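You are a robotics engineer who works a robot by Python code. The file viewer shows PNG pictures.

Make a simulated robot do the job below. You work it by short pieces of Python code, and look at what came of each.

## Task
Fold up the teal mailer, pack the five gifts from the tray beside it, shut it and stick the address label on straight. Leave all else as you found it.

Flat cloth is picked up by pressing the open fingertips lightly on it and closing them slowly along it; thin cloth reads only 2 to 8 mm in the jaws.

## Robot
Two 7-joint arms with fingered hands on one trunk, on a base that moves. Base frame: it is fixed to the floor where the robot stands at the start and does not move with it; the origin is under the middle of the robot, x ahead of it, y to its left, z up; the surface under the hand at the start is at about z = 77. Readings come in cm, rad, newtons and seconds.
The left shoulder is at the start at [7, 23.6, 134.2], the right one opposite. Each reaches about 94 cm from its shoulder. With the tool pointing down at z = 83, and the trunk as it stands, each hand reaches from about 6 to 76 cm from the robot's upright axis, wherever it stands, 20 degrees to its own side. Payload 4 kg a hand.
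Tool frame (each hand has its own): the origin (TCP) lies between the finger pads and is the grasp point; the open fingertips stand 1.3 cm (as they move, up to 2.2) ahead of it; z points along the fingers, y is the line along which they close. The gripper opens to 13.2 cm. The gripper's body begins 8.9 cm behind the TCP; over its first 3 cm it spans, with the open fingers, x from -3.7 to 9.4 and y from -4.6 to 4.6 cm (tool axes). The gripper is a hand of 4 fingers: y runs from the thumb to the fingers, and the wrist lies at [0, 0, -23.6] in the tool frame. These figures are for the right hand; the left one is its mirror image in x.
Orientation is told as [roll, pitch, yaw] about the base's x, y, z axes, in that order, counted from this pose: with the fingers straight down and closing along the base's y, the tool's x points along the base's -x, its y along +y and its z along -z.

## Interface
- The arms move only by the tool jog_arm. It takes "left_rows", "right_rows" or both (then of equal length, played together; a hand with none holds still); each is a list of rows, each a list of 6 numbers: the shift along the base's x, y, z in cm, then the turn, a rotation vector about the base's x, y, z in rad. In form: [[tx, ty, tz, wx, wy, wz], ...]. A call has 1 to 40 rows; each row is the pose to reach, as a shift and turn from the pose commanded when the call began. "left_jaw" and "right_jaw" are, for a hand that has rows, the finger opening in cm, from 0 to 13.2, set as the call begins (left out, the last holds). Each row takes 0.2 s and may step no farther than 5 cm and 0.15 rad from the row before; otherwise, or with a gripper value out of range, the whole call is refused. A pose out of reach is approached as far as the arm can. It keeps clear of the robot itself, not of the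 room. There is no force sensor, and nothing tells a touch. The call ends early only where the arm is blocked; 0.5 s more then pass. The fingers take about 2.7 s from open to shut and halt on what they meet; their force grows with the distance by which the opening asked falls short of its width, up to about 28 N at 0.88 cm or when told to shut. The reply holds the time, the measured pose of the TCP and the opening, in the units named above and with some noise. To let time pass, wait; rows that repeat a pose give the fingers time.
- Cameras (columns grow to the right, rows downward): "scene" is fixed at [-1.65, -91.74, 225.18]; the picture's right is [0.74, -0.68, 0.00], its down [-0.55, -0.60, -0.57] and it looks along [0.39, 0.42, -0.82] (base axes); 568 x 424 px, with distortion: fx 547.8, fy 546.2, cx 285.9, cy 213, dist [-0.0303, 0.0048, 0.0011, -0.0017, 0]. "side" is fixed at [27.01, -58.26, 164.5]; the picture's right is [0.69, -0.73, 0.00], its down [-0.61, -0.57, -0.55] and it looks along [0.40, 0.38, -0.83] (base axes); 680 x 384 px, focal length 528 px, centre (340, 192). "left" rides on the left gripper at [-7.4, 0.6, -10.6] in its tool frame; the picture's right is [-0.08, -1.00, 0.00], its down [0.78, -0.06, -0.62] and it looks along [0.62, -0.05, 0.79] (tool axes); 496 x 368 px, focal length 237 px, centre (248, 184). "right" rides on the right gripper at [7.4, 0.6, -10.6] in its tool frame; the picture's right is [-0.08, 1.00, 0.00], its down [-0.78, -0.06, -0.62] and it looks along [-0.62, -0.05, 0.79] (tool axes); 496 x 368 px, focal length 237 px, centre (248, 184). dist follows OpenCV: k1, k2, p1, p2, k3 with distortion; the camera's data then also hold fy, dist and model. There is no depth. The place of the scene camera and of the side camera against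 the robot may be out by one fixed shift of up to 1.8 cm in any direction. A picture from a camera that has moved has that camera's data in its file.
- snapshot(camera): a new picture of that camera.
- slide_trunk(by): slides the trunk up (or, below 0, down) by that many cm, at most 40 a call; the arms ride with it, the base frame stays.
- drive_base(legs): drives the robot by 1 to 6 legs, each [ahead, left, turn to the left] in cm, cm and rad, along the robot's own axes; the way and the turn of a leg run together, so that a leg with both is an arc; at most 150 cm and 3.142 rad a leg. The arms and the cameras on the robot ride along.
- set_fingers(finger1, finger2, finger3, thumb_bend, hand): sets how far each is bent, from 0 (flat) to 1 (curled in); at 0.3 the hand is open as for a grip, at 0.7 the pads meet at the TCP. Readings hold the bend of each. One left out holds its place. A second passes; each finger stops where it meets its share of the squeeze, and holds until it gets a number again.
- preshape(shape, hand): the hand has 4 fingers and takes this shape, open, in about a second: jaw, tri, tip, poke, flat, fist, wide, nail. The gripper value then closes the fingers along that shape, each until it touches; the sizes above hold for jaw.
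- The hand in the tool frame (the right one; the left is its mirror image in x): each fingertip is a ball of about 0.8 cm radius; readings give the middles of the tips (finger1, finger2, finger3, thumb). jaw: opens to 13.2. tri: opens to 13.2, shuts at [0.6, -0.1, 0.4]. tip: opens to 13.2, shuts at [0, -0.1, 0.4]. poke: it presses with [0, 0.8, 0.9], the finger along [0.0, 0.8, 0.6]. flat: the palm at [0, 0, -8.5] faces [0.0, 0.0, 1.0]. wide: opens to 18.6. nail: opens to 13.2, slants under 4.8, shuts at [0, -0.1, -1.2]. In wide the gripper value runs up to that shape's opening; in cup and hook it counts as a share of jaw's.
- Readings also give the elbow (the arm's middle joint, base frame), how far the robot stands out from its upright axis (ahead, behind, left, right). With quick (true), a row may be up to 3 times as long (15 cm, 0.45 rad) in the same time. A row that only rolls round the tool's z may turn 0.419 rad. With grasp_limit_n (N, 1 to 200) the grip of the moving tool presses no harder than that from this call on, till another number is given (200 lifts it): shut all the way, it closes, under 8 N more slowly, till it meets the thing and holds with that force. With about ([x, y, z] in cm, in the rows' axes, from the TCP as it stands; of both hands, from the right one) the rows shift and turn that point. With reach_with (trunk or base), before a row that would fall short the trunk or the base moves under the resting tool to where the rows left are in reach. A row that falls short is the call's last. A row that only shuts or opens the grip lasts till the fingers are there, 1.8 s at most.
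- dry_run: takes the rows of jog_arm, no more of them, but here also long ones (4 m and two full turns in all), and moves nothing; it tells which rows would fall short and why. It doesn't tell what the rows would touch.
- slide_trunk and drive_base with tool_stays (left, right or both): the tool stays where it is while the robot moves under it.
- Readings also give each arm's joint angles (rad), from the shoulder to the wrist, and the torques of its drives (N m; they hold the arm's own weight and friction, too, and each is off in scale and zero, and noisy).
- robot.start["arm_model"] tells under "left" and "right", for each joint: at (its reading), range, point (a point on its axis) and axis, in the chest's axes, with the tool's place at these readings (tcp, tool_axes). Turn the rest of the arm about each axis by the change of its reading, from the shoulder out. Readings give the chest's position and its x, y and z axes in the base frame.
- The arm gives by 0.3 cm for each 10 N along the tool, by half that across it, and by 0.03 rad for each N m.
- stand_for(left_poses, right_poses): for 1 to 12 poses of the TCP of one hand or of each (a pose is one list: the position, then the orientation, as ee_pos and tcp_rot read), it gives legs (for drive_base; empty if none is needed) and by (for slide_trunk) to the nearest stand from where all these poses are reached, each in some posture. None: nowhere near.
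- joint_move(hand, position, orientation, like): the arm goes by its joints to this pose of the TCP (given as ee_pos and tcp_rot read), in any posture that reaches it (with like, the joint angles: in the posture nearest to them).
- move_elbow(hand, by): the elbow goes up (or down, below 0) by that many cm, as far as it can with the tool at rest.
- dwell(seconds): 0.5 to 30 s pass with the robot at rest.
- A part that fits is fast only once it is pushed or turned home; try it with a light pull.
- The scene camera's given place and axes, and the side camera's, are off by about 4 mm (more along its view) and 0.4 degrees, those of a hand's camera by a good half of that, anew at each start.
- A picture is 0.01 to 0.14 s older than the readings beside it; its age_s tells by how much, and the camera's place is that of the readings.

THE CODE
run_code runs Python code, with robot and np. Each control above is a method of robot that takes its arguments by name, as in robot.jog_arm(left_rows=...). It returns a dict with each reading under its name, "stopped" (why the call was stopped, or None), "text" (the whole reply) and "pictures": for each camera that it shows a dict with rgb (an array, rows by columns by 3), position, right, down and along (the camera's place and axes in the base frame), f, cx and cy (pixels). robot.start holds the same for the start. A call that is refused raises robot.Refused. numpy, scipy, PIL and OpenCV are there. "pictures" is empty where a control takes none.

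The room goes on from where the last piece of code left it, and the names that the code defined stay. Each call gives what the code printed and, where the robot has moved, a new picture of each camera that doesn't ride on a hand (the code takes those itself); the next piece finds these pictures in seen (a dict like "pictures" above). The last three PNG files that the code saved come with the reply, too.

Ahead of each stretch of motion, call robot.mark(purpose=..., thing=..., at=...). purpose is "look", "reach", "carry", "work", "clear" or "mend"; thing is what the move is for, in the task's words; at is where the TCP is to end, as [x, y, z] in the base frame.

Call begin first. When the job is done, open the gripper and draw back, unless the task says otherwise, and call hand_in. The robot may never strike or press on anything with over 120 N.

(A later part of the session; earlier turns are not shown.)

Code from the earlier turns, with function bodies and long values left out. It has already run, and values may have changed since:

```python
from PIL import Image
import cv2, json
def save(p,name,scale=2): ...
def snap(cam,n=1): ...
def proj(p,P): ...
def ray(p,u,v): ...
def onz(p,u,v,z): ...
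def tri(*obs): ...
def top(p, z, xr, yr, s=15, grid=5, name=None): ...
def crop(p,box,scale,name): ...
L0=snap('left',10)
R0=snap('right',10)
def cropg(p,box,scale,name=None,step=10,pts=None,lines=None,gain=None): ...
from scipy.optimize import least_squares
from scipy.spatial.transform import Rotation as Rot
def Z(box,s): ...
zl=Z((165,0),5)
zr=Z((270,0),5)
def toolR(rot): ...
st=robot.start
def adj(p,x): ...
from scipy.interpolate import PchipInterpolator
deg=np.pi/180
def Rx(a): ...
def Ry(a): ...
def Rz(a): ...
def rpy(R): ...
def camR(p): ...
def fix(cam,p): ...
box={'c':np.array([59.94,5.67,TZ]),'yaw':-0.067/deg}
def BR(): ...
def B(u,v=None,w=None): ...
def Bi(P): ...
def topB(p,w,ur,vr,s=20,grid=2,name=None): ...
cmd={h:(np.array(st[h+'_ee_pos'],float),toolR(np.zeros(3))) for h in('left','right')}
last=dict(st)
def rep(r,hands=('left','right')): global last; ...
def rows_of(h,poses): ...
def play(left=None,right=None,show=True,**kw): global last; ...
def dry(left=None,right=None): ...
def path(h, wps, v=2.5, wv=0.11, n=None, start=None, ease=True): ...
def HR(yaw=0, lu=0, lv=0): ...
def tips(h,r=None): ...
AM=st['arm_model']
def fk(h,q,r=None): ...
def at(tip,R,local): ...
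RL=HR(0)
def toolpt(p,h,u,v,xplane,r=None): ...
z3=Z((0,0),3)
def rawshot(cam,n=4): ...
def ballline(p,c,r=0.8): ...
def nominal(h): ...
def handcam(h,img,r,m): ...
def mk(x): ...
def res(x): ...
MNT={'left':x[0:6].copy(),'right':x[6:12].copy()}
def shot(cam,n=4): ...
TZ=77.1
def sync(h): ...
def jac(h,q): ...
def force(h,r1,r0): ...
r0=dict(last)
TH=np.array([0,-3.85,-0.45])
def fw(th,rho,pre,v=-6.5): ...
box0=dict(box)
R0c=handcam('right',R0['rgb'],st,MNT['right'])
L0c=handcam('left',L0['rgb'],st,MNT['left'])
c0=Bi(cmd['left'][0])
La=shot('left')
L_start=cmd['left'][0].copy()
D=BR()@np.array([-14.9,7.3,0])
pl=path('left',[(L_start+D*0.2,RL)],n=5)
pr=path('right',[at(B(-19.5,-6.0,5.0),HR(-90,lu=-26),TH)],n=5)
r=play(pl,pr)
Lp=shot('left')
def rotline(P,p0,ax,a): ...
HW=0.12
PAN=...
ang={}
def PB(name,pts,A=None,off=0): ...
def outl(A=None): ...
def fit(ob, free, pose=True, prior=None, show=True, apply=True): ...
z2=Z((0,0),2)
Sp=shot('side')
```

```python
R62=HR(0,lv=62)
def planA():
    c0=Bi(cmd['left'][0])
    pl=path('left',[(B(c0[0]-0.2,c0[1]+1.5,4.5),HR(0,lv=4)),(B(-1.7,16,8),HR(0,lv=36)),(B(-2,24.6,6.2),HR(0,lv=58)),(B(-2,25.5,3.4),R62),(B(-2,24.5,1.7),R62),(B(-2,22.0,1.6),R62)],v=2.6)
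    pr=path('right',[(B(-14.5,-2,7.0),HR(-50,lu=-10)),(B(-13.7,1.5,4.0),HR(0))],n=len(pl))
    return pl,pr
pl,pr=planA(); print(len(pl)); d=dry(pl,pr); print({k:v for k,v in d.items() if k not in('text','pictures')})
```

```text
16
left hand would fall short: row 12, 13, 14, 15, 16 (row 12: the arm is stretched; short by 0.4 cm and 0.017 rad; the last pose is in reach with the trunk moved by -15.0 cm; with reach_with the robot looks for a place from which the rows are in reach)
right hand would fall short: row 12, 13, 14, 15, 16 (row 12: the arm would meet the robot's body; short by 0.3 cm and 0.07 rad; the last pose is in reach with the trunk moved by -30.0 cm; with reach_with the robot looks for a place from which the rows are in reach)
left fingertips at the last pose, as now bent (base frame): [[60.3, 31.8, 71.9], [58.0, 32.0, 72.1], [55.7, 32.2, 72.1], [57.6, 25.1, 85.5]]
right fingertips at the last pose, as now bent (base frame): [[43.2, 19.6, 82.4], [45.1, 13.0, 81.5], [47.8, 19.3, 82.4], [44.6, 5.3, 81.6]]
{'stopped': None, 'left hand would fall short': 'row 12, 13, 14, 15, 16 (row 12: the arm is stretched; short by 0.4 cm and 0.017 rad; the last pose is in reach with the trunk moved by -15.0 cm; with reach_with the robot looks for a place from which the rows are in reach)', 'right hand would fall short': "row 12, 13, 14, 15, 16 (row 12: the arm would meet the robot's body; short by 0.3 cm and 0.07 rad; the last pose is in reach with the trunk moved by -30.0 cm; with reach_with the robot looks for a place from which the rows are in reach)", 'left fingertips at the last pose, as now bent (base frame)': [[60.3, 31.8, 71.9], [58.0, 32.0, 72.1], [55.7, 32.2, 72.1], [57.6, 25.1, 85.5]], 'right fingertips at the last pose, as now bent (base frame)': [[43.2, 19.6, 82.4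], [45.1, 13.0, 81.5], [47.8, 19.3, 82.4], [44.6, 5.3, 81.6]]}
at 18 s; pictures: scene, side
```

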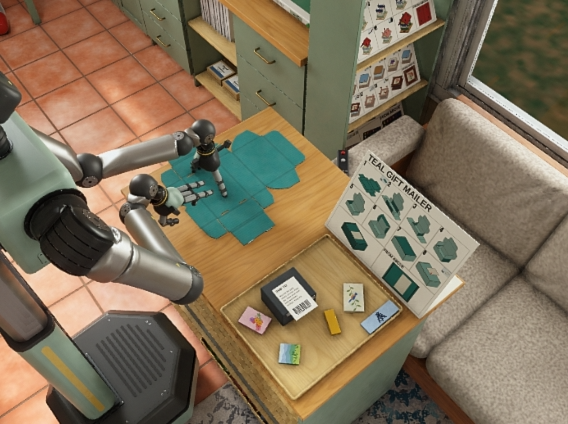

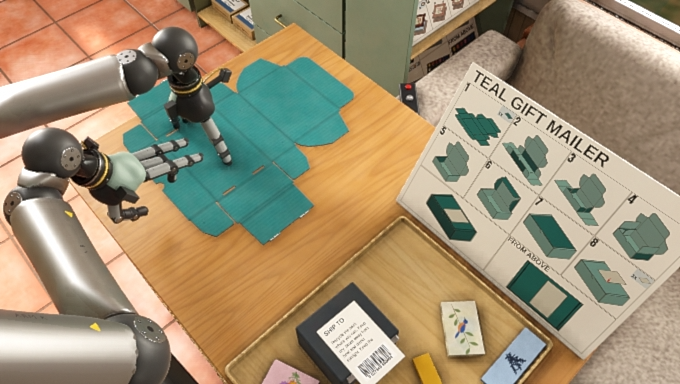

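```python
robot.mark(purpose='reach',thing='overhanging left wing of the teal mailer',at=list(B(-2,22,1.6)))
r=robot.preshape(shape='jaw',hand='right'); last=r
c0=Bi(cmd['left'][0])
pl=path('left',[(B(c0[0]-0.2,c0[1]+0.5,4.5),HR(0,lv=3)),(B(-1.5,6,8),HR(0,lv=30))],n=13)
pr=path('right',[(B(-12.5,-9.5,6.5),HR(0,lu=-25,lv=-10))],n=13)
d=dry(pl,pr)
if 'every row is in reach' in d['text']:
    r=play(pl,pr,left_jaw=5,right_jaw=3)
    def ride(fn,**kw):
        e={h:(np.array(last[h+'_ee_pos']),toolR(last[h+'_tcp_rot'])) for h in cmd}
        r=fn(**kw)
        for h in cmd:
            p=np.array(r[h+'_ee_pos']); R=toolR(r[h+'_tcp_rot'])
            cmd[h]=(cmd[h][0]+p-e[h][0],R@e[h][1].T@cmd[h][1])
        rep(r); print(r['robot x, y, heading'],r['chest position']); return r
    r=ride(robot.drive_base,legs=[[0,15,0]])
    r=robot.slide_trunk(by=-10,tool_stays='both'); rep(r); print(r['chest position'])
```

```text
every row is in reach
left fingertips at the last pose, as now bent (base frame): [[60.0, 19.0, 81.1], [57.7, 19.1, 81.0], [55.4, 19.3, 81.1], [56.8, 6.2, 88.7]]
right fingertips at the last pose, as now bent (base frame): [[43.4, 5.8, 83.5], [45.5, 5.5, 84.4], [47.6, 5.5, 85.4], [45.6, -8.7, 82.1]]
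left pos [57.19 13.03 85.24] err [-0.25  0.    0.14] roterr [0.006 0.002 0.003] w 5.01 box [-1.75  5.99  8.14]
   q [0.463, -0.213, 0.157, 1.302, 0.864, -1.911, 0.625] tau [18.64, -2.42, -0.24, 5.48, -0.71, -0.33, 0.19]
right pos [45.25 -1.72 83.64] err [-0.19 -0.01  0.04] roterr [-0.004  0.003 -0.001] w 2.99 box [-12.69  -9.52   6.54]
   q [0.028, 0.272, -0.766, 1.962, 0.026, -1.374, -0.745] tau [8.37, -3.12, 3.44, 6.67, 0.58, 0.0, 0.07]
['clock: 23.2', "left joints allow a turn about the tool's z of: [0.0, -2.618]", "right joints allow a turn about the tool's z of: [2.269, -4.712]"]
left pos [57.33 28.08 85.24] err [-0.25  0.    0.14] roterr [0.006 0.002 0.003] w 5.01 box [-2.6  21.01  8.14]
   q [0.499, -0.164, 0.073, 1.223, 1.126, -1.955, 0.426] tau [19.28, -1.51, -0.03, 5.77, -0.51, -0.44, 0.09]
right pos [45.33 13.26 83.68] err [-0.19 -0.01  0.04] roterr [-0.004  0.003 -0.001] w 3.0 box [-13.6    5.43   6.58]
   q [0.028, 0.274, -0.766, 1.96, 0.026, -1.374, -0.744] tau [8.02, -2.92, 3.36, 6.96, 0.57, -0.08, 0.03]
['clock: 26.0']
[-0.17, 15.29, -0.003] [0.39, 15.27, 134.29]
left pos [57.45 28.09 85.35] err [-0.13  0.01  0.25] roterr [0.006 0.002 0.003] w 5.01 box [-2.48 21.03  8.25]
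   q [0.456, -0.185, 0.106, 1.405, 0.796, -2.012, 0.745] tau [18.6, -2.03, 0.59, 5.49, -0.46, -0.24, 0.08]
right pos [45.3  13.27 83.85] err [-0.22  0.    0.21] roterr [-0.003  0.003 -0.001] w 3.0 box [-13.63   5.44   6.75]
   q [0.031, 0.244, -0.724, 2.049, -0.016, -1.485, -0.747] tau [8.43, -3.01, 3.12, 6.56, 0.54, 0.08, 0.05]
['clock: 27.3', 'left hand out of reach, approached as far as the arm can: row 1']
[0.4, 15.1, 130.37]
at 27 s; pictures: scene, side
```

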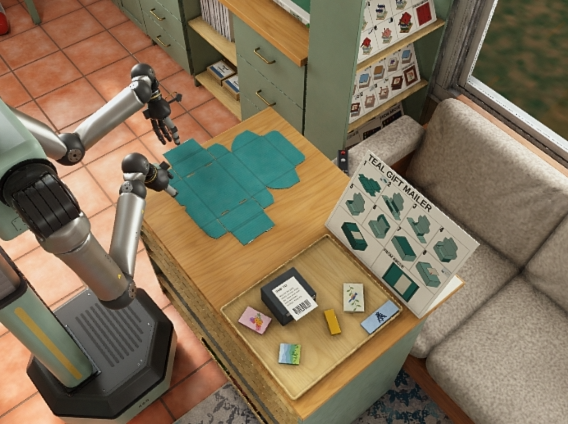

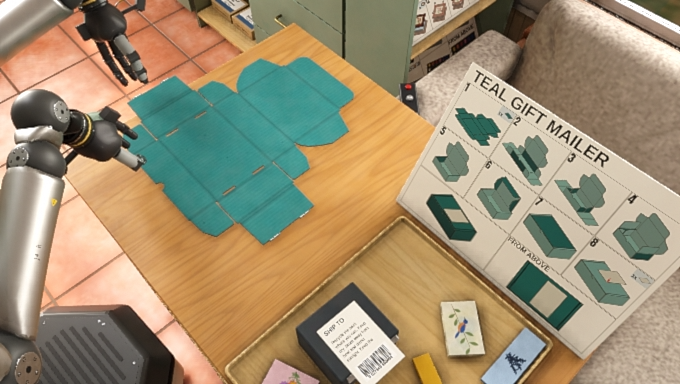

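```python
def ik(h,pose,q0,dz=0,reg=0.02,r=None):
    r=dict(r or last); r['chest position']=np.array(r['chest position'])+[0,0,dz]
    lo,hi=np.array(AM[h]['range']).T
    def f(q):
        p,R,pts,_=fk(h,q,r); return np.r_[p-pose[0],20*Rot.from_matrix(R@pose[1].T).as_rotvec(),reg*(q-q0)]
    s=least_squares(f,np.clip(q0,lo+1e-3,hi-1e-3),bounds=(lo,hi),max_nfev=60)
    return s.x,np.linalg.norm(s.fun[:6]),fk(h,s.x,r)[2][3]
def sols(h,pose,dz=0,n=14):
    lo,hi=np.array(AM[h]['range']).T; rng=np.random.default_rng(0); out=[]
    for i in range(n):
        q0=np.array([0.5,rng.uniform(-0.3,1.3),rng.uniform(-1.5,1),1.2,rng.uniform(-1,1),rng.uniform(-2,0),rng.uniform(-2.5,2.5)])
        q,e,el=ik(h,pose,q0,dz)
        if e<0.3: out.append((round(el[2]),q,el))
    out.sort(key=lambda a:a[0])
    for _,q,el in out: print('  ',np.round(q,2),np.round(el))
    if not out: print('   none')
print('pinch'); sols('left',(B(-2,22,1.6),R62))
print('now'); sols('left',cmd['left'])
pl=path('left',[(B(-2,24.6,6.2),HR(0,lv=55)),(B(-2,25.5,3.4),R62),(B(-2,24.5,1.7),R62),(B(-2,22.0,1.6),R62)],v=2.2); d=dry(pl)
print(last['left_elbow'])
```

```text
pinch
   [ 0.75 -0.21  1.22  0.81 -0.23 -1.88  1.06] [ 31.  34. 106.]
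   [ 0.74 -0.2   1.04  0.79  0.32 -1.88  0.62] [ 32.  34. 106.]
   [ 0.76 -0.16  0.97  0.71  0.59 -1.87  0.39] [ 32.  36. 107.]
   [ 0.77 -0.16  0.96  0.7   0.62 -1.87  0.37] [ 32.  36. 107.]
   [ 0.76 -0.17  0.97  0.72  0.56 -1.88  0.42] [ 32.  35. 107.]
   [ 0.78 -0.15  0.95  0.68  0.67 -1.87  0.32] [ 33.  36. 107.]
   [ 0.8  -0.12  0.93  0.61  0.79 -1.85  0.21] [ 33.  37. 108.]
   [ 0.84 -0.09  0.94  0.52  0.9  -1.82  0.11] [ 34.  38. 108.]
   [ 0.81  0.2   1.07  0.03 -1.03 -1.45  1.81] [ 32.  48. 109.]
   [ 0.95  0.34 -2.36  0.31  1.04  1.15 -1.34] [ 33.  48. 109.]
   [ 1.03  0.23 -1.71  0.16 -1.12  1.22  3.  ] [ 36.  43. 112.]
   [ 1.07  0.54 -1.86  0.78 -0.38  1.07 -2.57] [ 34.  54. 114.]
   [ 1.07  0.54 -1.89  0.79 -0.33  1.07 -2.53] [ 34.  54. 115.]
   [ 1.1   0.55 -2.    0.82 -0.11  1.07 -2.35] [ 34.  54. 115.]
now
   [ 0.48 -0.18  0.1   1.35  0.86 -2.01  0.68] [ 26.  33. 101.]
   [ 0.47 -0.22  0.18  1.39  0.68 -1.98  0.8 ] [ 25.  32. 101.]
   [ 0.48 -0.19  0.13  1.37  0.8  -2.    0.72] [ 25.  32. 101.]
   [ 0.47 -0.22  0.19  1.39  0.66 -1.98  0.82] [ 25.  31. 101.]
   [ 0.48 -0.18  0.1   1.35  0.87 -2.01  0.68] [ 26.  33. 101.]
   [ 0.48 -0.18  0.1   1.35  0.86 -2.01  0.68] [ 26.  33. 101.]
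   [ 0.46 -0.25  0.24  1.41  0.53 -1.96  0.9 ] [ 25.  31. 101.]
   [ 0.48 -0.18  0.1   1.35  0.87 -2.01  0.68] [ 26.  33. 101.]
   [ 0.46 -0.32  0.38  1.44  0.19 -1.94  1.13] [ 24.  29. 102.]
   [ 0.46 -0.3   0.34  1.43  0.3  -1.95  1.06] [ 24.  29. 102.]
   [ 0.49 -0.37  0.52  1.44 -0.12 -1.94  1.34] [ 25.  27. 103.]
   [ 0.86  0.51 -0.78  1.17 -1.47 -0.2  -2.85] [ 32.  54. 112.]
   [ 1.16  0.65 -1.44  1.3  -1.1   0.19 -2.62] [ 34.  57. 119.]
   [ 1.21  0.65 -1.52  1.31 -1.05  0.22 -2.59] [ 35.  57. 120.]
left hand would fall short: row 2, 3, 4, 5, 6 (row 2: the arm would meet the robot's body; short by 0.8 cm and 0.087 rad; another posture of the arm reaches the last pose; with reach_with the robot looks for a place from which the rows are in reach)
left fingertips at the last pose, as now bent (base frame): [[60.1, 30.0, 75.7], [57.8, 30.1, 75.8], [55.5, 30.2, 75.7], [57.6, 27.0, 81.8]]
[24.8, 32.63, 101.29]
at 27 s; pictures: scene, side
```

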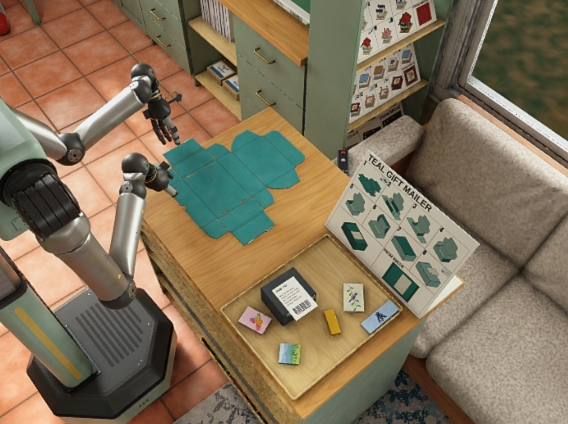

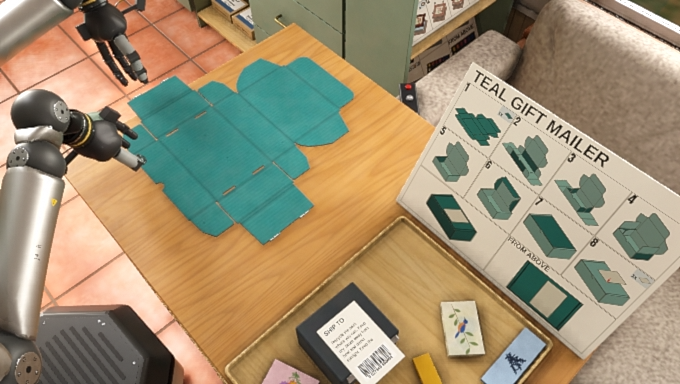

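```python
from matplotlib.path import Path as MPath
```

```text
Traceback (most recent call last):
  File "code28", line 2, in <module>
    from matplotlib.path import Path as MPath
ModuleNotFoundError: No module named 'matplotlib'
at 27 s; pictures: none, as the robot has not moved
```

```python
OP=[0,3.5,7.5,13.2]
FT=np.array([[(2.6,-8.9),(3.8,-4.3),(2.3,-1.2),(0.8,0.5)],[(2.6,-8.9),(4.8,-4.45),(3.85,-1.3),(2.52,0.5)],[(2.6,-8.9),(5.84,-4.8),(5.68,-1.43),(4.55,0.55)],[(2.6,-8.9),(5.93,-4.8),(7.13,-1.49),(7.39,0.48)]])
TT=np.array([[(-3.2,-9),(-4.3,-4.2),(-2.1,-1.3),(-1,0.4)],[(-3.2,-9),(-5.3,-4.3),(-3.55,-1.35),(-2.71,0.42)],[(-3.2,-9),(-6.0,-4.6),(-5.05,-1.57),(-4.72,0.42)],[(-3.2,-9),(-5.8,-4.57),(-7.16,-1.56),(-7.55,0.45)]])
def itab(T,o): return np.array([[np.interp(o,OP,T[:,j,k]) for k in(0,1)] for j in range(4)])
def FTIP(o): return np.r_[0,itab(FT,o)[3]]
def TTIP(o): return np.r_[0,itab(TT,o)[3]]
def spheres(h,o):
    s=1 if h=='right' else -1; out=[]
    def chain(nm,x,J,rs):
        for j,part in enumerate(('prox','mid','dist')):
            for t in np.linspace(0,1,5)[:-1]:
                q=J[j]*(1-t)+J[j+1]*t; out.append((nm+part,x,q[0],q[1],rs[j]*(1-t)+rs[j+1]*t))
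        out.append((nm+'tip',x,J[3][0],J[3][1],rs[3]))
    for i,x_ in enumerate((2.3,0,-2.3)): chain('f%d'%(i+1),x_*s,itab(FT,o),(1.1,1.05,0.88,0.8))
    chain('th',0,itab(TT,o),(1.25,1.15,0.95,0.87))
    for x_ in(-1.6,1.6):
        for y_ in(-2.3,0,2.3):
            for z_ in(-10.8,-13): out.append(('body',x_,y_,z_,2.3))
    out+=[('body',0,0,-16,3.8),('wrist',0,0,-19,4),('wrist',0,0,-23.6,5.3),('cam',7.6*s,0.6,-11.2,2.1),('cam',5.5*s,0.6,-13,1.2),('body',-3.2*s,2.5,-11.5,1.4)]
    return [a[0] for a in out],np.array([a[1:] for a in out],float)
def pdist(P,poly):
    o=poly[0]; n=np.cross(poly[1]-o,poly[-1]-o)
    if np.linalg.norm(n)<1e-6: n=np.cross(poly[2]-o,poly[-1]-o)
    n/=np.linalg.norm(n); e1=poly[1]-o; e1/=np.linalg.norm(e1); e2=np.cross(n,e1)
    q=np.stack([(poly-o)@e1,(poly-o)@e2],1).astype(np.float32); X=np.stack([(P-o)@e1,(P-o)@e2],1); hh=(P-o)@n
    d=np.array([max(0,-cv2.pointPolygonTest(q,(float(a),float(b)),True)) for a,b in X]); return np.hypot(d,hh)-0.1
TBL_c=box0['c'].copy(); TBL_R=Rz(box0['yaw'])
def clear(h,pose,o,A=None,lim=0.6,other=None,skip=()):
    nm,S=spheres(h,o); Pw=pose[0]+S[:,:3]@pose[1].T; P=Bi(Pw); res={}
    def add(tag,d):
        for i in np.where(d<lim)[0]:
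            k=nm[i]+'/'+tag; res[k]=min(res.get(k,9),round(float(d[i]),2))
    for n in PAN:
        if n.startswith('slot') or n in skip: continue
        add(n,pdist(P,PB(n,PAN[n][3],A))-S[:,3])
    T=(Pw-TBL_c)@TBL_R; dd=np.stack([np.maximum(0,-27-T[:,0]),np.maximum(0,T[:,1]-21.1),np.maximum(0,T[:,2])],1)
    add('table',np.linalg.norm(dd,axis=1)-S[:,3])
    if other:
        n2,S2=spheres(other[0],other[2]); P2=other[1][0]+S2[:,:3]@other[1][1].T
        D=np.linalg.norm(Pw[:,None]-P2[None],axis=2)-S[:,3:4]-S2[:,3][None]; i,j=np.unravel_index(D.argmin(),D.shape)
        if D[i,j]<2.5: res[nm[i]+'/other '+n2[j]]=round(float(D[i,j]),2)
    return res
def frame(z,y):
    # tool axes from the finger direction z and a wish for y (box axes)
    z=np.array(z,float); z/=np.linalg.norm(z); y=np.array(y,float); y-=z*(y@z); y/=np.linalg.norm(y); return BR()@np.stack([np.cross(y,z),y,z],1)
RP=HR(0,lv=62)@Ry(-30); print(BR().T@RP)
pl=path('left',[(B(-2.6,24.3,6.6),HR(0,lv=48)@Ry(-25)),(B(-2.5,25.9,3.6),RP),(B(-2.2,24.9,1.7),RP),(B(-1.5,22.0,1.6),RP)],v=2.0)
for p in pl: print(np.round(Bi(p[0]),1),clear('left',p,5))
d=dry(pl); sols('left',pl[-1])
```

```text
[[-0.866 -0.     0.5  ]
 [-0.441  0.469 -0.765]
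 [-0.235 -0.883 -0.407]]
[-2.4 21.2  8. ] {}
[-2.4 21.7  7.9] {}
[-2.5 22.3  7.7] {}
[-2.5 23.   7.4] {}
[-2.6 23.7  7. ] {}
[-2.6 24.3  6.6] {}
[-2.6 25.2  5.6] {}
[-2.5 25.8  4.1] {}
[-2.4 25.5  2.3] {}
[-2.  24.1  1.6] {}
[-1.6 22.6  1.6] {'f1tip/iL': 0.29}
[-1.5 22.   1.6] {'f1dist/iL': 0.33, 'f1tip/iL': 0.19}
left hand would fall short: row 3, 4, 5, 6, 7, 8, 9, 10, 11, 12 (row 3: the arm would meet the robot's body; short by 0.9 cm and 0.14 rad; another posture of the arm reaches the last pose; with reach_with the robot looks for a place from which the rows are in reach)
left fingertips at the last pose, as now bent (base frame): [[60.6, 31.0, 76.3], [58.5, 30.2, 75.8], [56.5, 29.2, 75.2], [58.3, 27.0, 81.8]]
   [ 0.29  0.07  0.48  1.03 -1.41 -0.47  2.59] [20. 43. 98.]
   [ 0.27  0.12  0.39  1.05 -1.36 -0.38  2.64] [19. 44. 98.]
   [ 0.25  0.47 -0.27  1.2  -0.97  0.12  3.  ] [ 18.  54. 101.]
   [ 0.77 -0.4   1.33  1.15  1.11 -1.75 -0.27] [ 30.  28. 107.]
   [ 0.77 -0.4   1.33  1.15  1.11 -1.75 -0.27] [ 30.  28. 107.]
   [ 0.77 -0.4   1.33  1.15  1.11 -1.75 -0.27] [ 30.  28. 107.]
   [ 0.77 -0.4   1.33  1.15  1.11 -1.75 -0.27] [ 30.  28. 107.]
   [ 0.78 -0.35  1.32  1.07  1.33 -1.74 -0.47] [ 31.  30. 107.]
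   [ 0.46  0.76 -0.97  1.31 -0.4   0.38 -2.83] [ 21.  61. 107.]
   [ 0.62  0.82 -1.29  1.33 -0.15  0.42 -2.64] [ 23.  62. 110.]
   [ 0.81  0.83 -1.65  1.33  0.11  0.42 -2.45] [ 25.  62. 112.]
   [ 0.83  0.83 -1.7   1.33  0.14  0.42 -2.42] [ 26.  62. 113.]
   [ 0.92  0.81 -1.86  1.32  0.26  0.41 -2.33] [ 27.  62. 114.]
   [ 1.02  0.78 -2.06  1.31  0.41  0.38 -2.22] [ 29.  61. 115.]
at 27 s; pictures: scene, side
```

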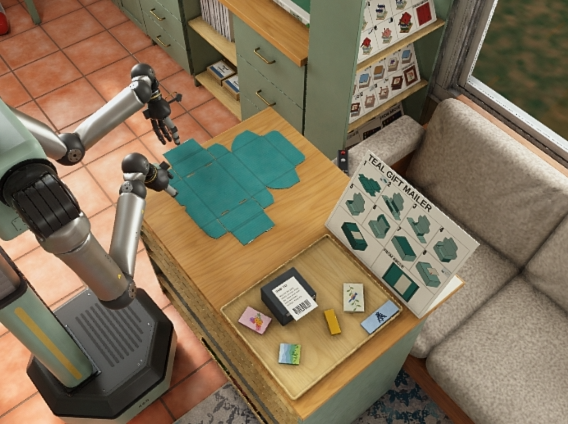

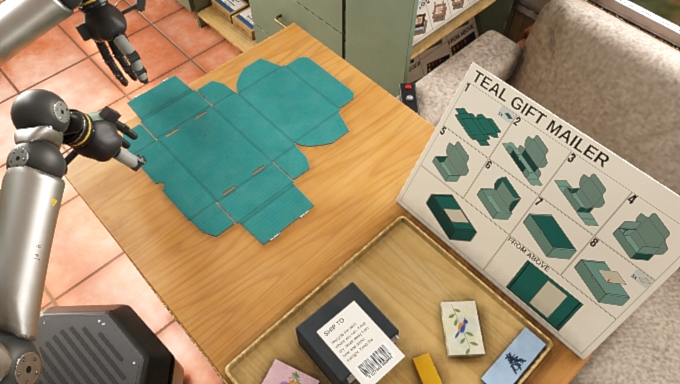

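```python
RP=frame((0.5,-0.765,-0.407),(0,-0.469,0.883))
pre=(B(-4.2,26.6,4.0),RP)
qt,e,el=ik('left',pre,np.array([0.62,0.82,-1.29,1.33,-0.15,0.42,0.5])); print(qt,e,el)
q0=np.array(last['left_joint angles'])
for t in np.linspace(0,1,11):
    p,R,pts,_=fk('left',q0+(qt-q0)*t); print(round(t,1),np.round(Bi(p),1),clear('left',(p,R),5,lim=3,other=('right',cmd['right'],3)))
print(rpy(RP))
```

```text
[ 0.588  0.968 -1.276  1.446 -0.146  0.453  0.521] 4.7013262518907846e-06 [ 20.031  65.551 112.481]
0.0 [-2.8 21.   8.4] {}
0.1 [ 2.1 28.5  8. ] {}
0.2 [ 7.5 34.7 10.2] {}
0.3 [12.7 38.2 14. ] {}
0.4 [16.8 38.7 17.7] {}
0.5 [19.4 36.6 20.1] {}
0.6 [19.7 32.9 20.2] {}
0.7 [17.4 29.  17.7] {}
0.8 [12.5 26.2 13.4] {}
0.9 [ 5.1 25.3  8.3] {}
1.0 [-4.2 26.6  4. ] {'thdist/iL': 2.88, 'thtip/iL': 2.47}
[ 1.139  0.237 -2.736]
at 27 s; pictures: none, as the robot has not moved
```

```python
def pathR(h,wps,v=2.5,wv=0.12,n=None,start=None):
    # like path, with a smooth spline through the orientations
    W=[start or cmd[h]]+list(wps); P=np.array([w[0] for w in W]); Rs=Rot.from_matrix([w[1] for w in W])
    d=np.maximum(np.maximum(np.linalg.norm(np.diff(P,axis=0),axis=1)/v,(Rs[1:]*Rs[:-1].inv()).magnitude()/wv),1e-3)
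    t=np.r_[0,np.cumsum(d)]; fp=PchipInterpolator(t,P)
    Q=Rs.as_quat()
    for i in range(1,len(Q)):
        if Q[i]@Q[i-1]<0: Q[i]*=-1
    fq=PchipInterpolator(t,Q)
    N=n or max(1,int(np.ceil(t[-1]*1.15)))
    while True:
        s=np.arange(1,N+1)/N
        if N>3:
            a=min(0.2,2.2/N); k=1/(1-a); s=np.where(s<a,k*s*s/(2*a),np.where(s>1-a,1-k*(1-s)**2/(2*a),k*(s-a/2)))
        tt=np.clip(s*t[-1],0,t[-1]); out=list(zip(fp(tt),Rot.from_quat(fq(tt)).as_matrix())); al=[W[0]]+out
        if max(Rot.from_matrix(b[1]@a_[1].T).magnitude() for a_,b in zip(al[:-1],al[1:]))<0.148 and max(np.linalg.norm(b[0]-a_[0]) for a_,b in zip(al[:-1],al[1:]))<4.9: return out
        N+=1
path=pathR
wps=[(B(-3,23,8.5),HR(-30,lu=-14,lv=8)),(B(-3.5,25,8),HR(-85,lu=-42,lv=4)),(B(-4,26.3,6),frame((0.68,-0.45,-0.57),(0.35,-0.55,0.75))),pre,(B(-3.2,25.2,1.9),RP),(B(-1.5,22.0,1.6),RP)]
pl=path('left',wps,v=1.6,wv=0.135); print(len(pl))
for p in pl[::2]+[pl[-1]]: print(np.round(Bi(p[0]),1),clear('left',p,5,lim=1))
d=dry(pl)
```

```text
36
[-2.4 21.1  8. ] {}
[-2.6 21.6  8.2] {}
[-2.8 22.2  8.4] {}
[-2.9 22.8  8.5] {}
[-3.1 23.2  8.5] {}
[-3.2 23.7  8.4] {}
[-3.3 24.1  8.4] {}
[-3.3 24.4  8.2] {}
[-3.4 24.8  8.1] {}
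[-3.6 25.2  7.9] {}
[-3.7 25.5  7.5] {}
[-3.8 25.9  7. ] {}
[-3.9 26.2  6.3] {}
[-4.1 26.4  5.6] {}
[-4.2 26.6  4.6] {}
[-3.9 26.2  2.9] {}
[-2.7 24.4  1.7] {'thtip/iL': 1.0}
[-1.7 22.3  1.6] {'thdist/iL': 0.66, 'thtip/iL': 0.78}
[-1.5 22.   1.6] {'thmid/iL': 0.91, 'thdist/iL': 0.62, 'thtip/iL': 0.78}
every row is in reach
left fingertips at the last pose, as now bent (base frame): [[56.3, 26.2, 81.1], [58.4, 27.1, 81.6], [60.5, 27.9, 82.1], [58.5, 30.3, 75.6]]
at 27 s; pictures: scene, side
```

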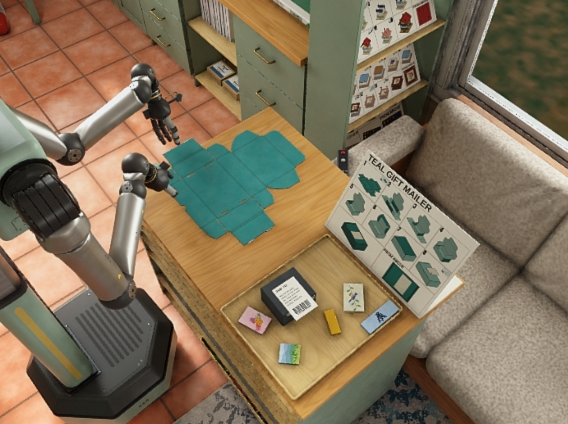

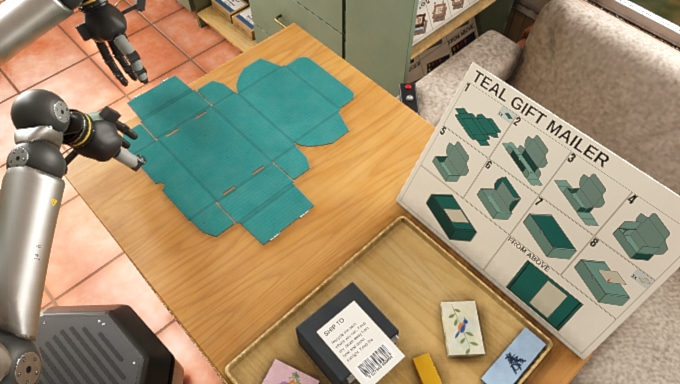

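```python
r=play(pl,None); print(Bi(tips('left')),r['left_elbow'],r['chest position'])
Lp=shot('left'); cropg(Lp,(0,0,496,368),3,'l.png',lines=outl())
```

```text
left pos [58.12 29.22 78.88] err [-0.37  0.23  0.18] roterr [-0.01  -0.001  0.003] w 5.01 box [-1.89 22.2   1.78]
   q [0.209, 0.314, 0.028, 1.169, -1.169, -0.066, -0.295] tau [13.39, 6.21, 4.14, 5.39, -0.28, 0.76, 0.21]
['clock: 35.2', "left joints allow a turn about the tool's z of: [4.189, -3.491]"]
[[-3.626 19.248  4.   ]
 [-1.619 20.301  4.454]
 [ 0.372 21.26   5.018]
 [-1.725 23.497 -1.459]] [17.17, 49.2, 99.18] [0.4, 15.08, 130.34]
at 35 s; pictures: scene, side, l.png
```

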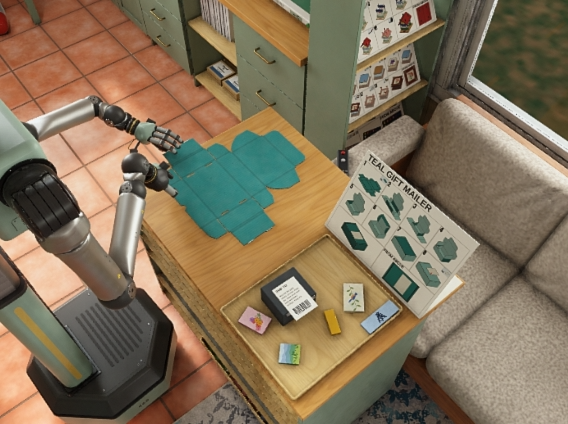

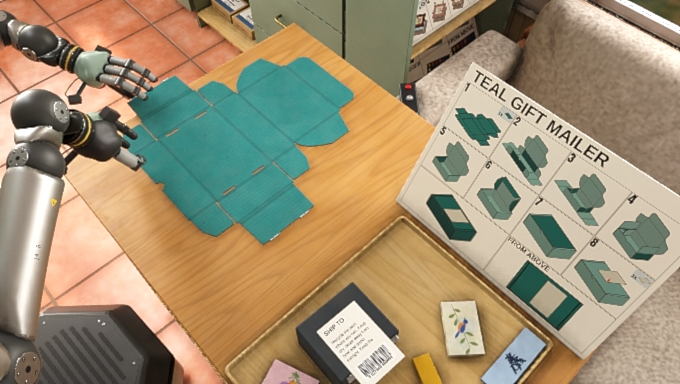

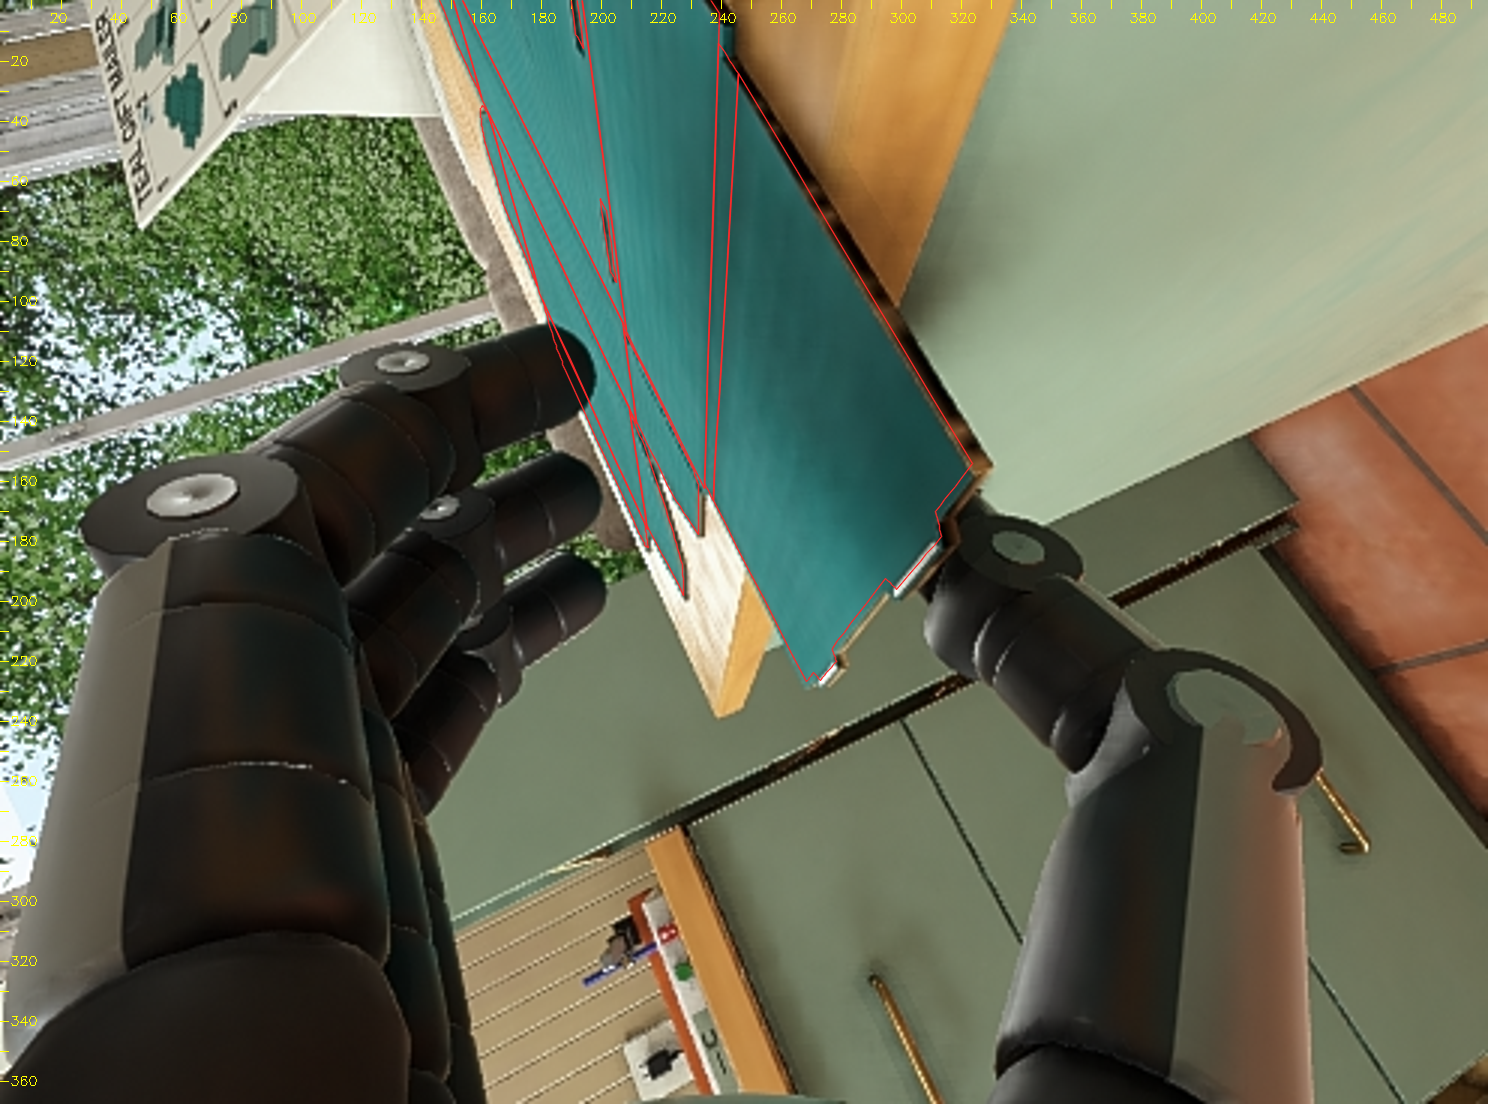

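```python
pl=path('left',[(B(-1.5,21.8,1.95),RP)],n=3)
r=play(pl+[pl[-1]]*4,None,left_jaw=0,grasp_limit_n=15); print(Bi(tips('left')))
Lp=shot('left'); cropg(Lp,(0,0,496,368),3,'l.png',lines=outl())
```

```text
left pos [58.23 28.78 79.28] err [-0.25 -0.01  0.23] roterr [-0.01  -0.001  0.005] w 0.56 box [-1.75 21.77  2.18]
   q [0.206, 0.311, 0.03, 1.189, -1.168, -0.075, -0.283] tau [14.2, 6.29, 4.24, 5.61, -0.36, 0.89, 0.13]
['clock: 37.1', "left joints allow a turn about the tool's z of: [4.189, -3.491]"]
[[-3.508 19.889  2.322]
 [-1.428 20.937  2.862]
 [ 0.552 22.004  3.04 ]
 [-1.535 22.212  0.526]]
at 37 s; pictures: scene, side, l.png
```

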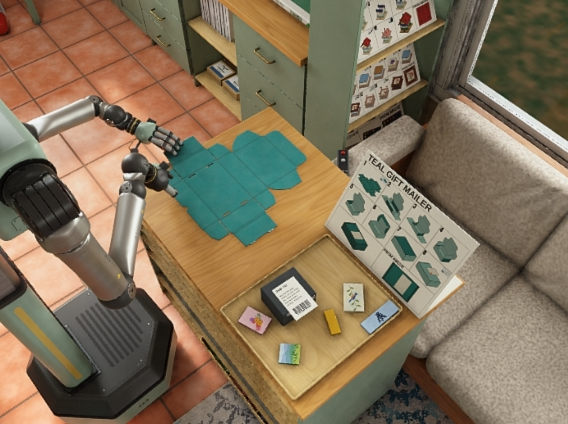

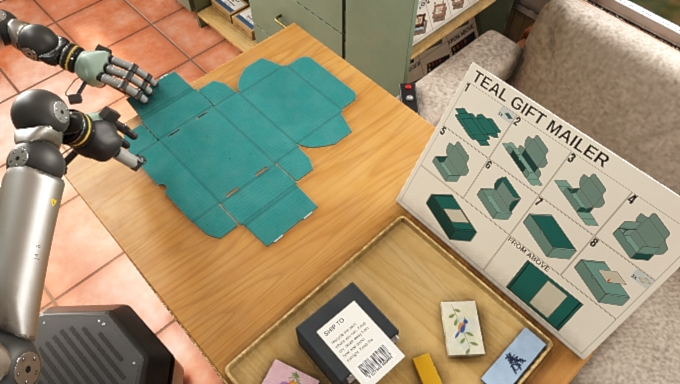

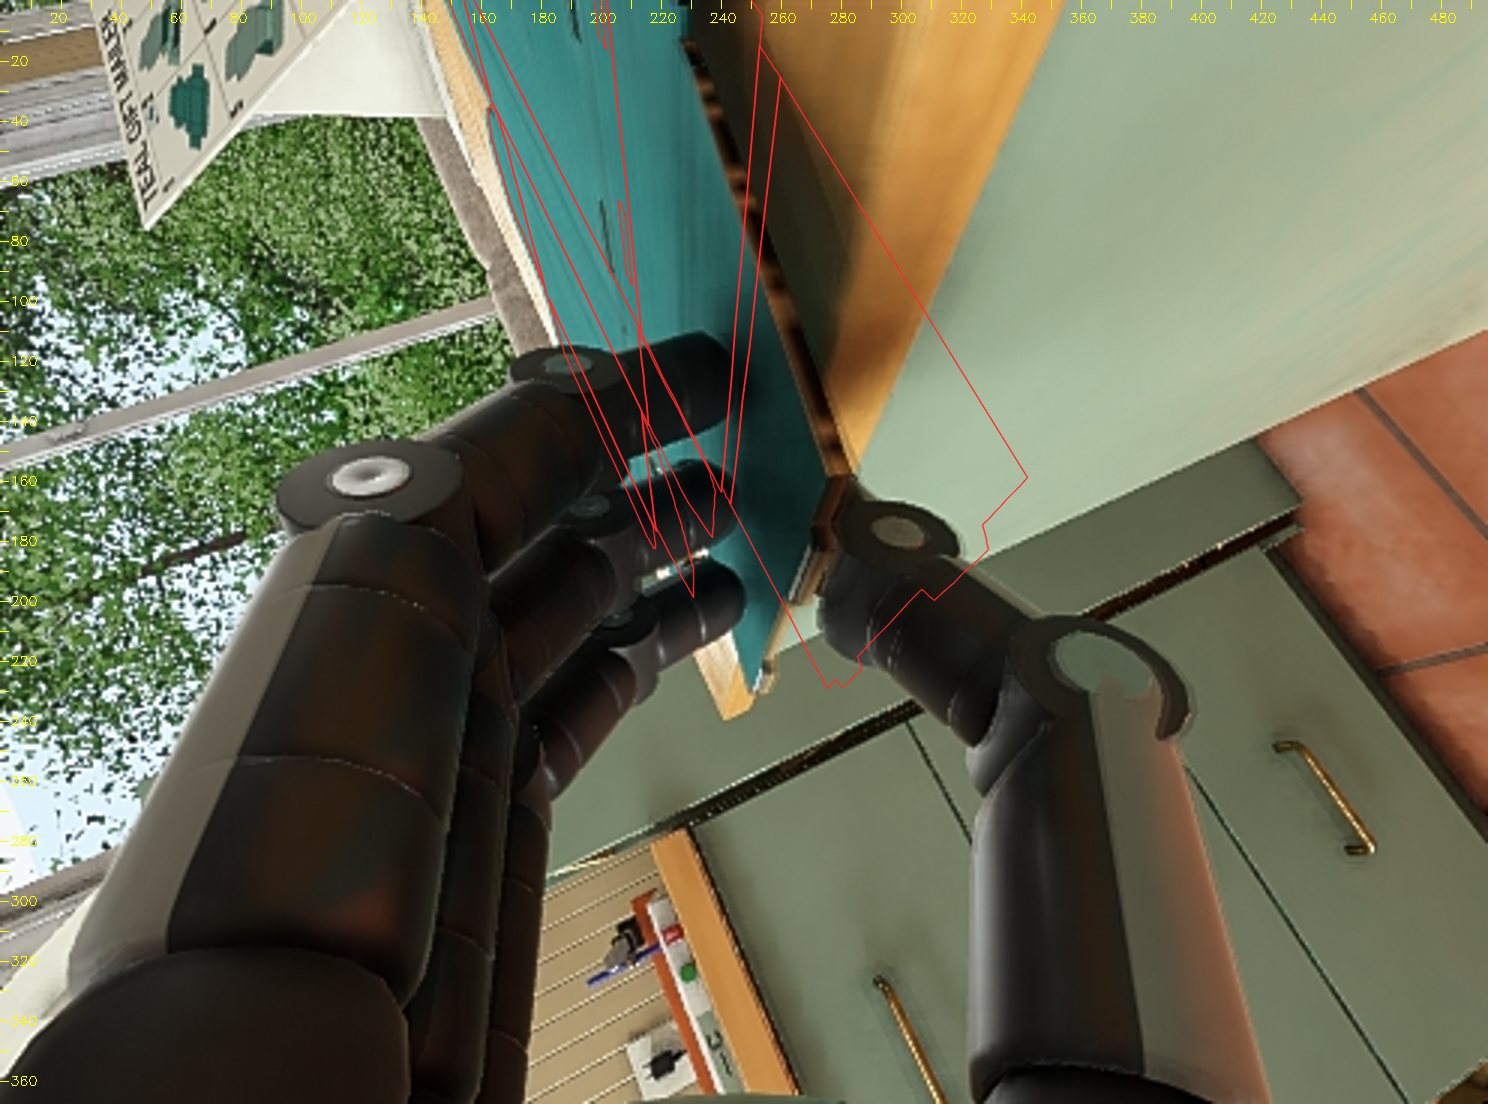

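```python
robot.mark(purpose='carry',thing='teal mailer, slid to the table edge',at=list(B(-11,32.6,1.9)))
D=BR()@np.array([-9.5,10.8,0]); Ls=cmd['left'][0].copy()
pl=path('left',[(Ls+D,RP)],v=1.3)
pr=path('right',[(B(1,-5.5,3.6)+D,HR(0,lu=-3,lv=-5))],n=len(pl))
d=dry(pl,pr)
if 'every row is in reach' in d['text']:
    r=play(pl,pr); box['c']=box['c']+D
    Sp=shot('side'); cropg(Sp,(40,40,320,250),5,'a.png',lines=outl()); Rp=shot('right'); cropg(Rp,(0,0,496,368),3,'r.png',lines=outl())
    Lp=shot('left'); cropg(Lp,(0,0,496,368),3,'l.png',lines=outl())
```

```text
every row is in reach
left fingertips at the last pose, as now bent (base frame): [[47.6, 38.4, 79.4], [49.6, 39.5, 79.7], [51.8, 40.4, 80.0], [49.7, 40.5, 77.9]]
right fingertips at the last pose, as now bent (base frame): [[48.1, 15.3, 80.3], [50.4, 15.1, 80.5], [52.7, 15.0, 80.6], [50.1, 10.4, 80.3]]
left pos [49.34 40.18 79.19] err [-0.37 -0.01  0.14] roterr [-0.013 -0.     0.007] w 0.15 box [-11.37  32.56   2.09]
   q [-0.033, 0.555, 0.098, 1.33, -1.213, 0.183, -0.243] tau [9.28, 11.69, 5.59, 4.63, -0.26, 0.75, 0.11]
right pos [50.22 12.96 80.72] err [-0.19  0.17  0.02] roterr [-0.004  0.003 -0.002] w 3.0 box [-8.7   5.46  3.62]
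   q [0.178, -0.145, -0.358, 1.639, -0.084, -1.775, -1.047] tau [12.01, -7.57, 0.77, 6.6, 0.14, -0.28, -0.04]
['clock: 40.8', "left joints allow a turn about the tool's z of: [3.316, -3.316]", "right joints allow a turn about the tool's z of: [5.061, 0.0]"]
at 41 s; pictures: scene, side, a.png, r.png, l.png
```

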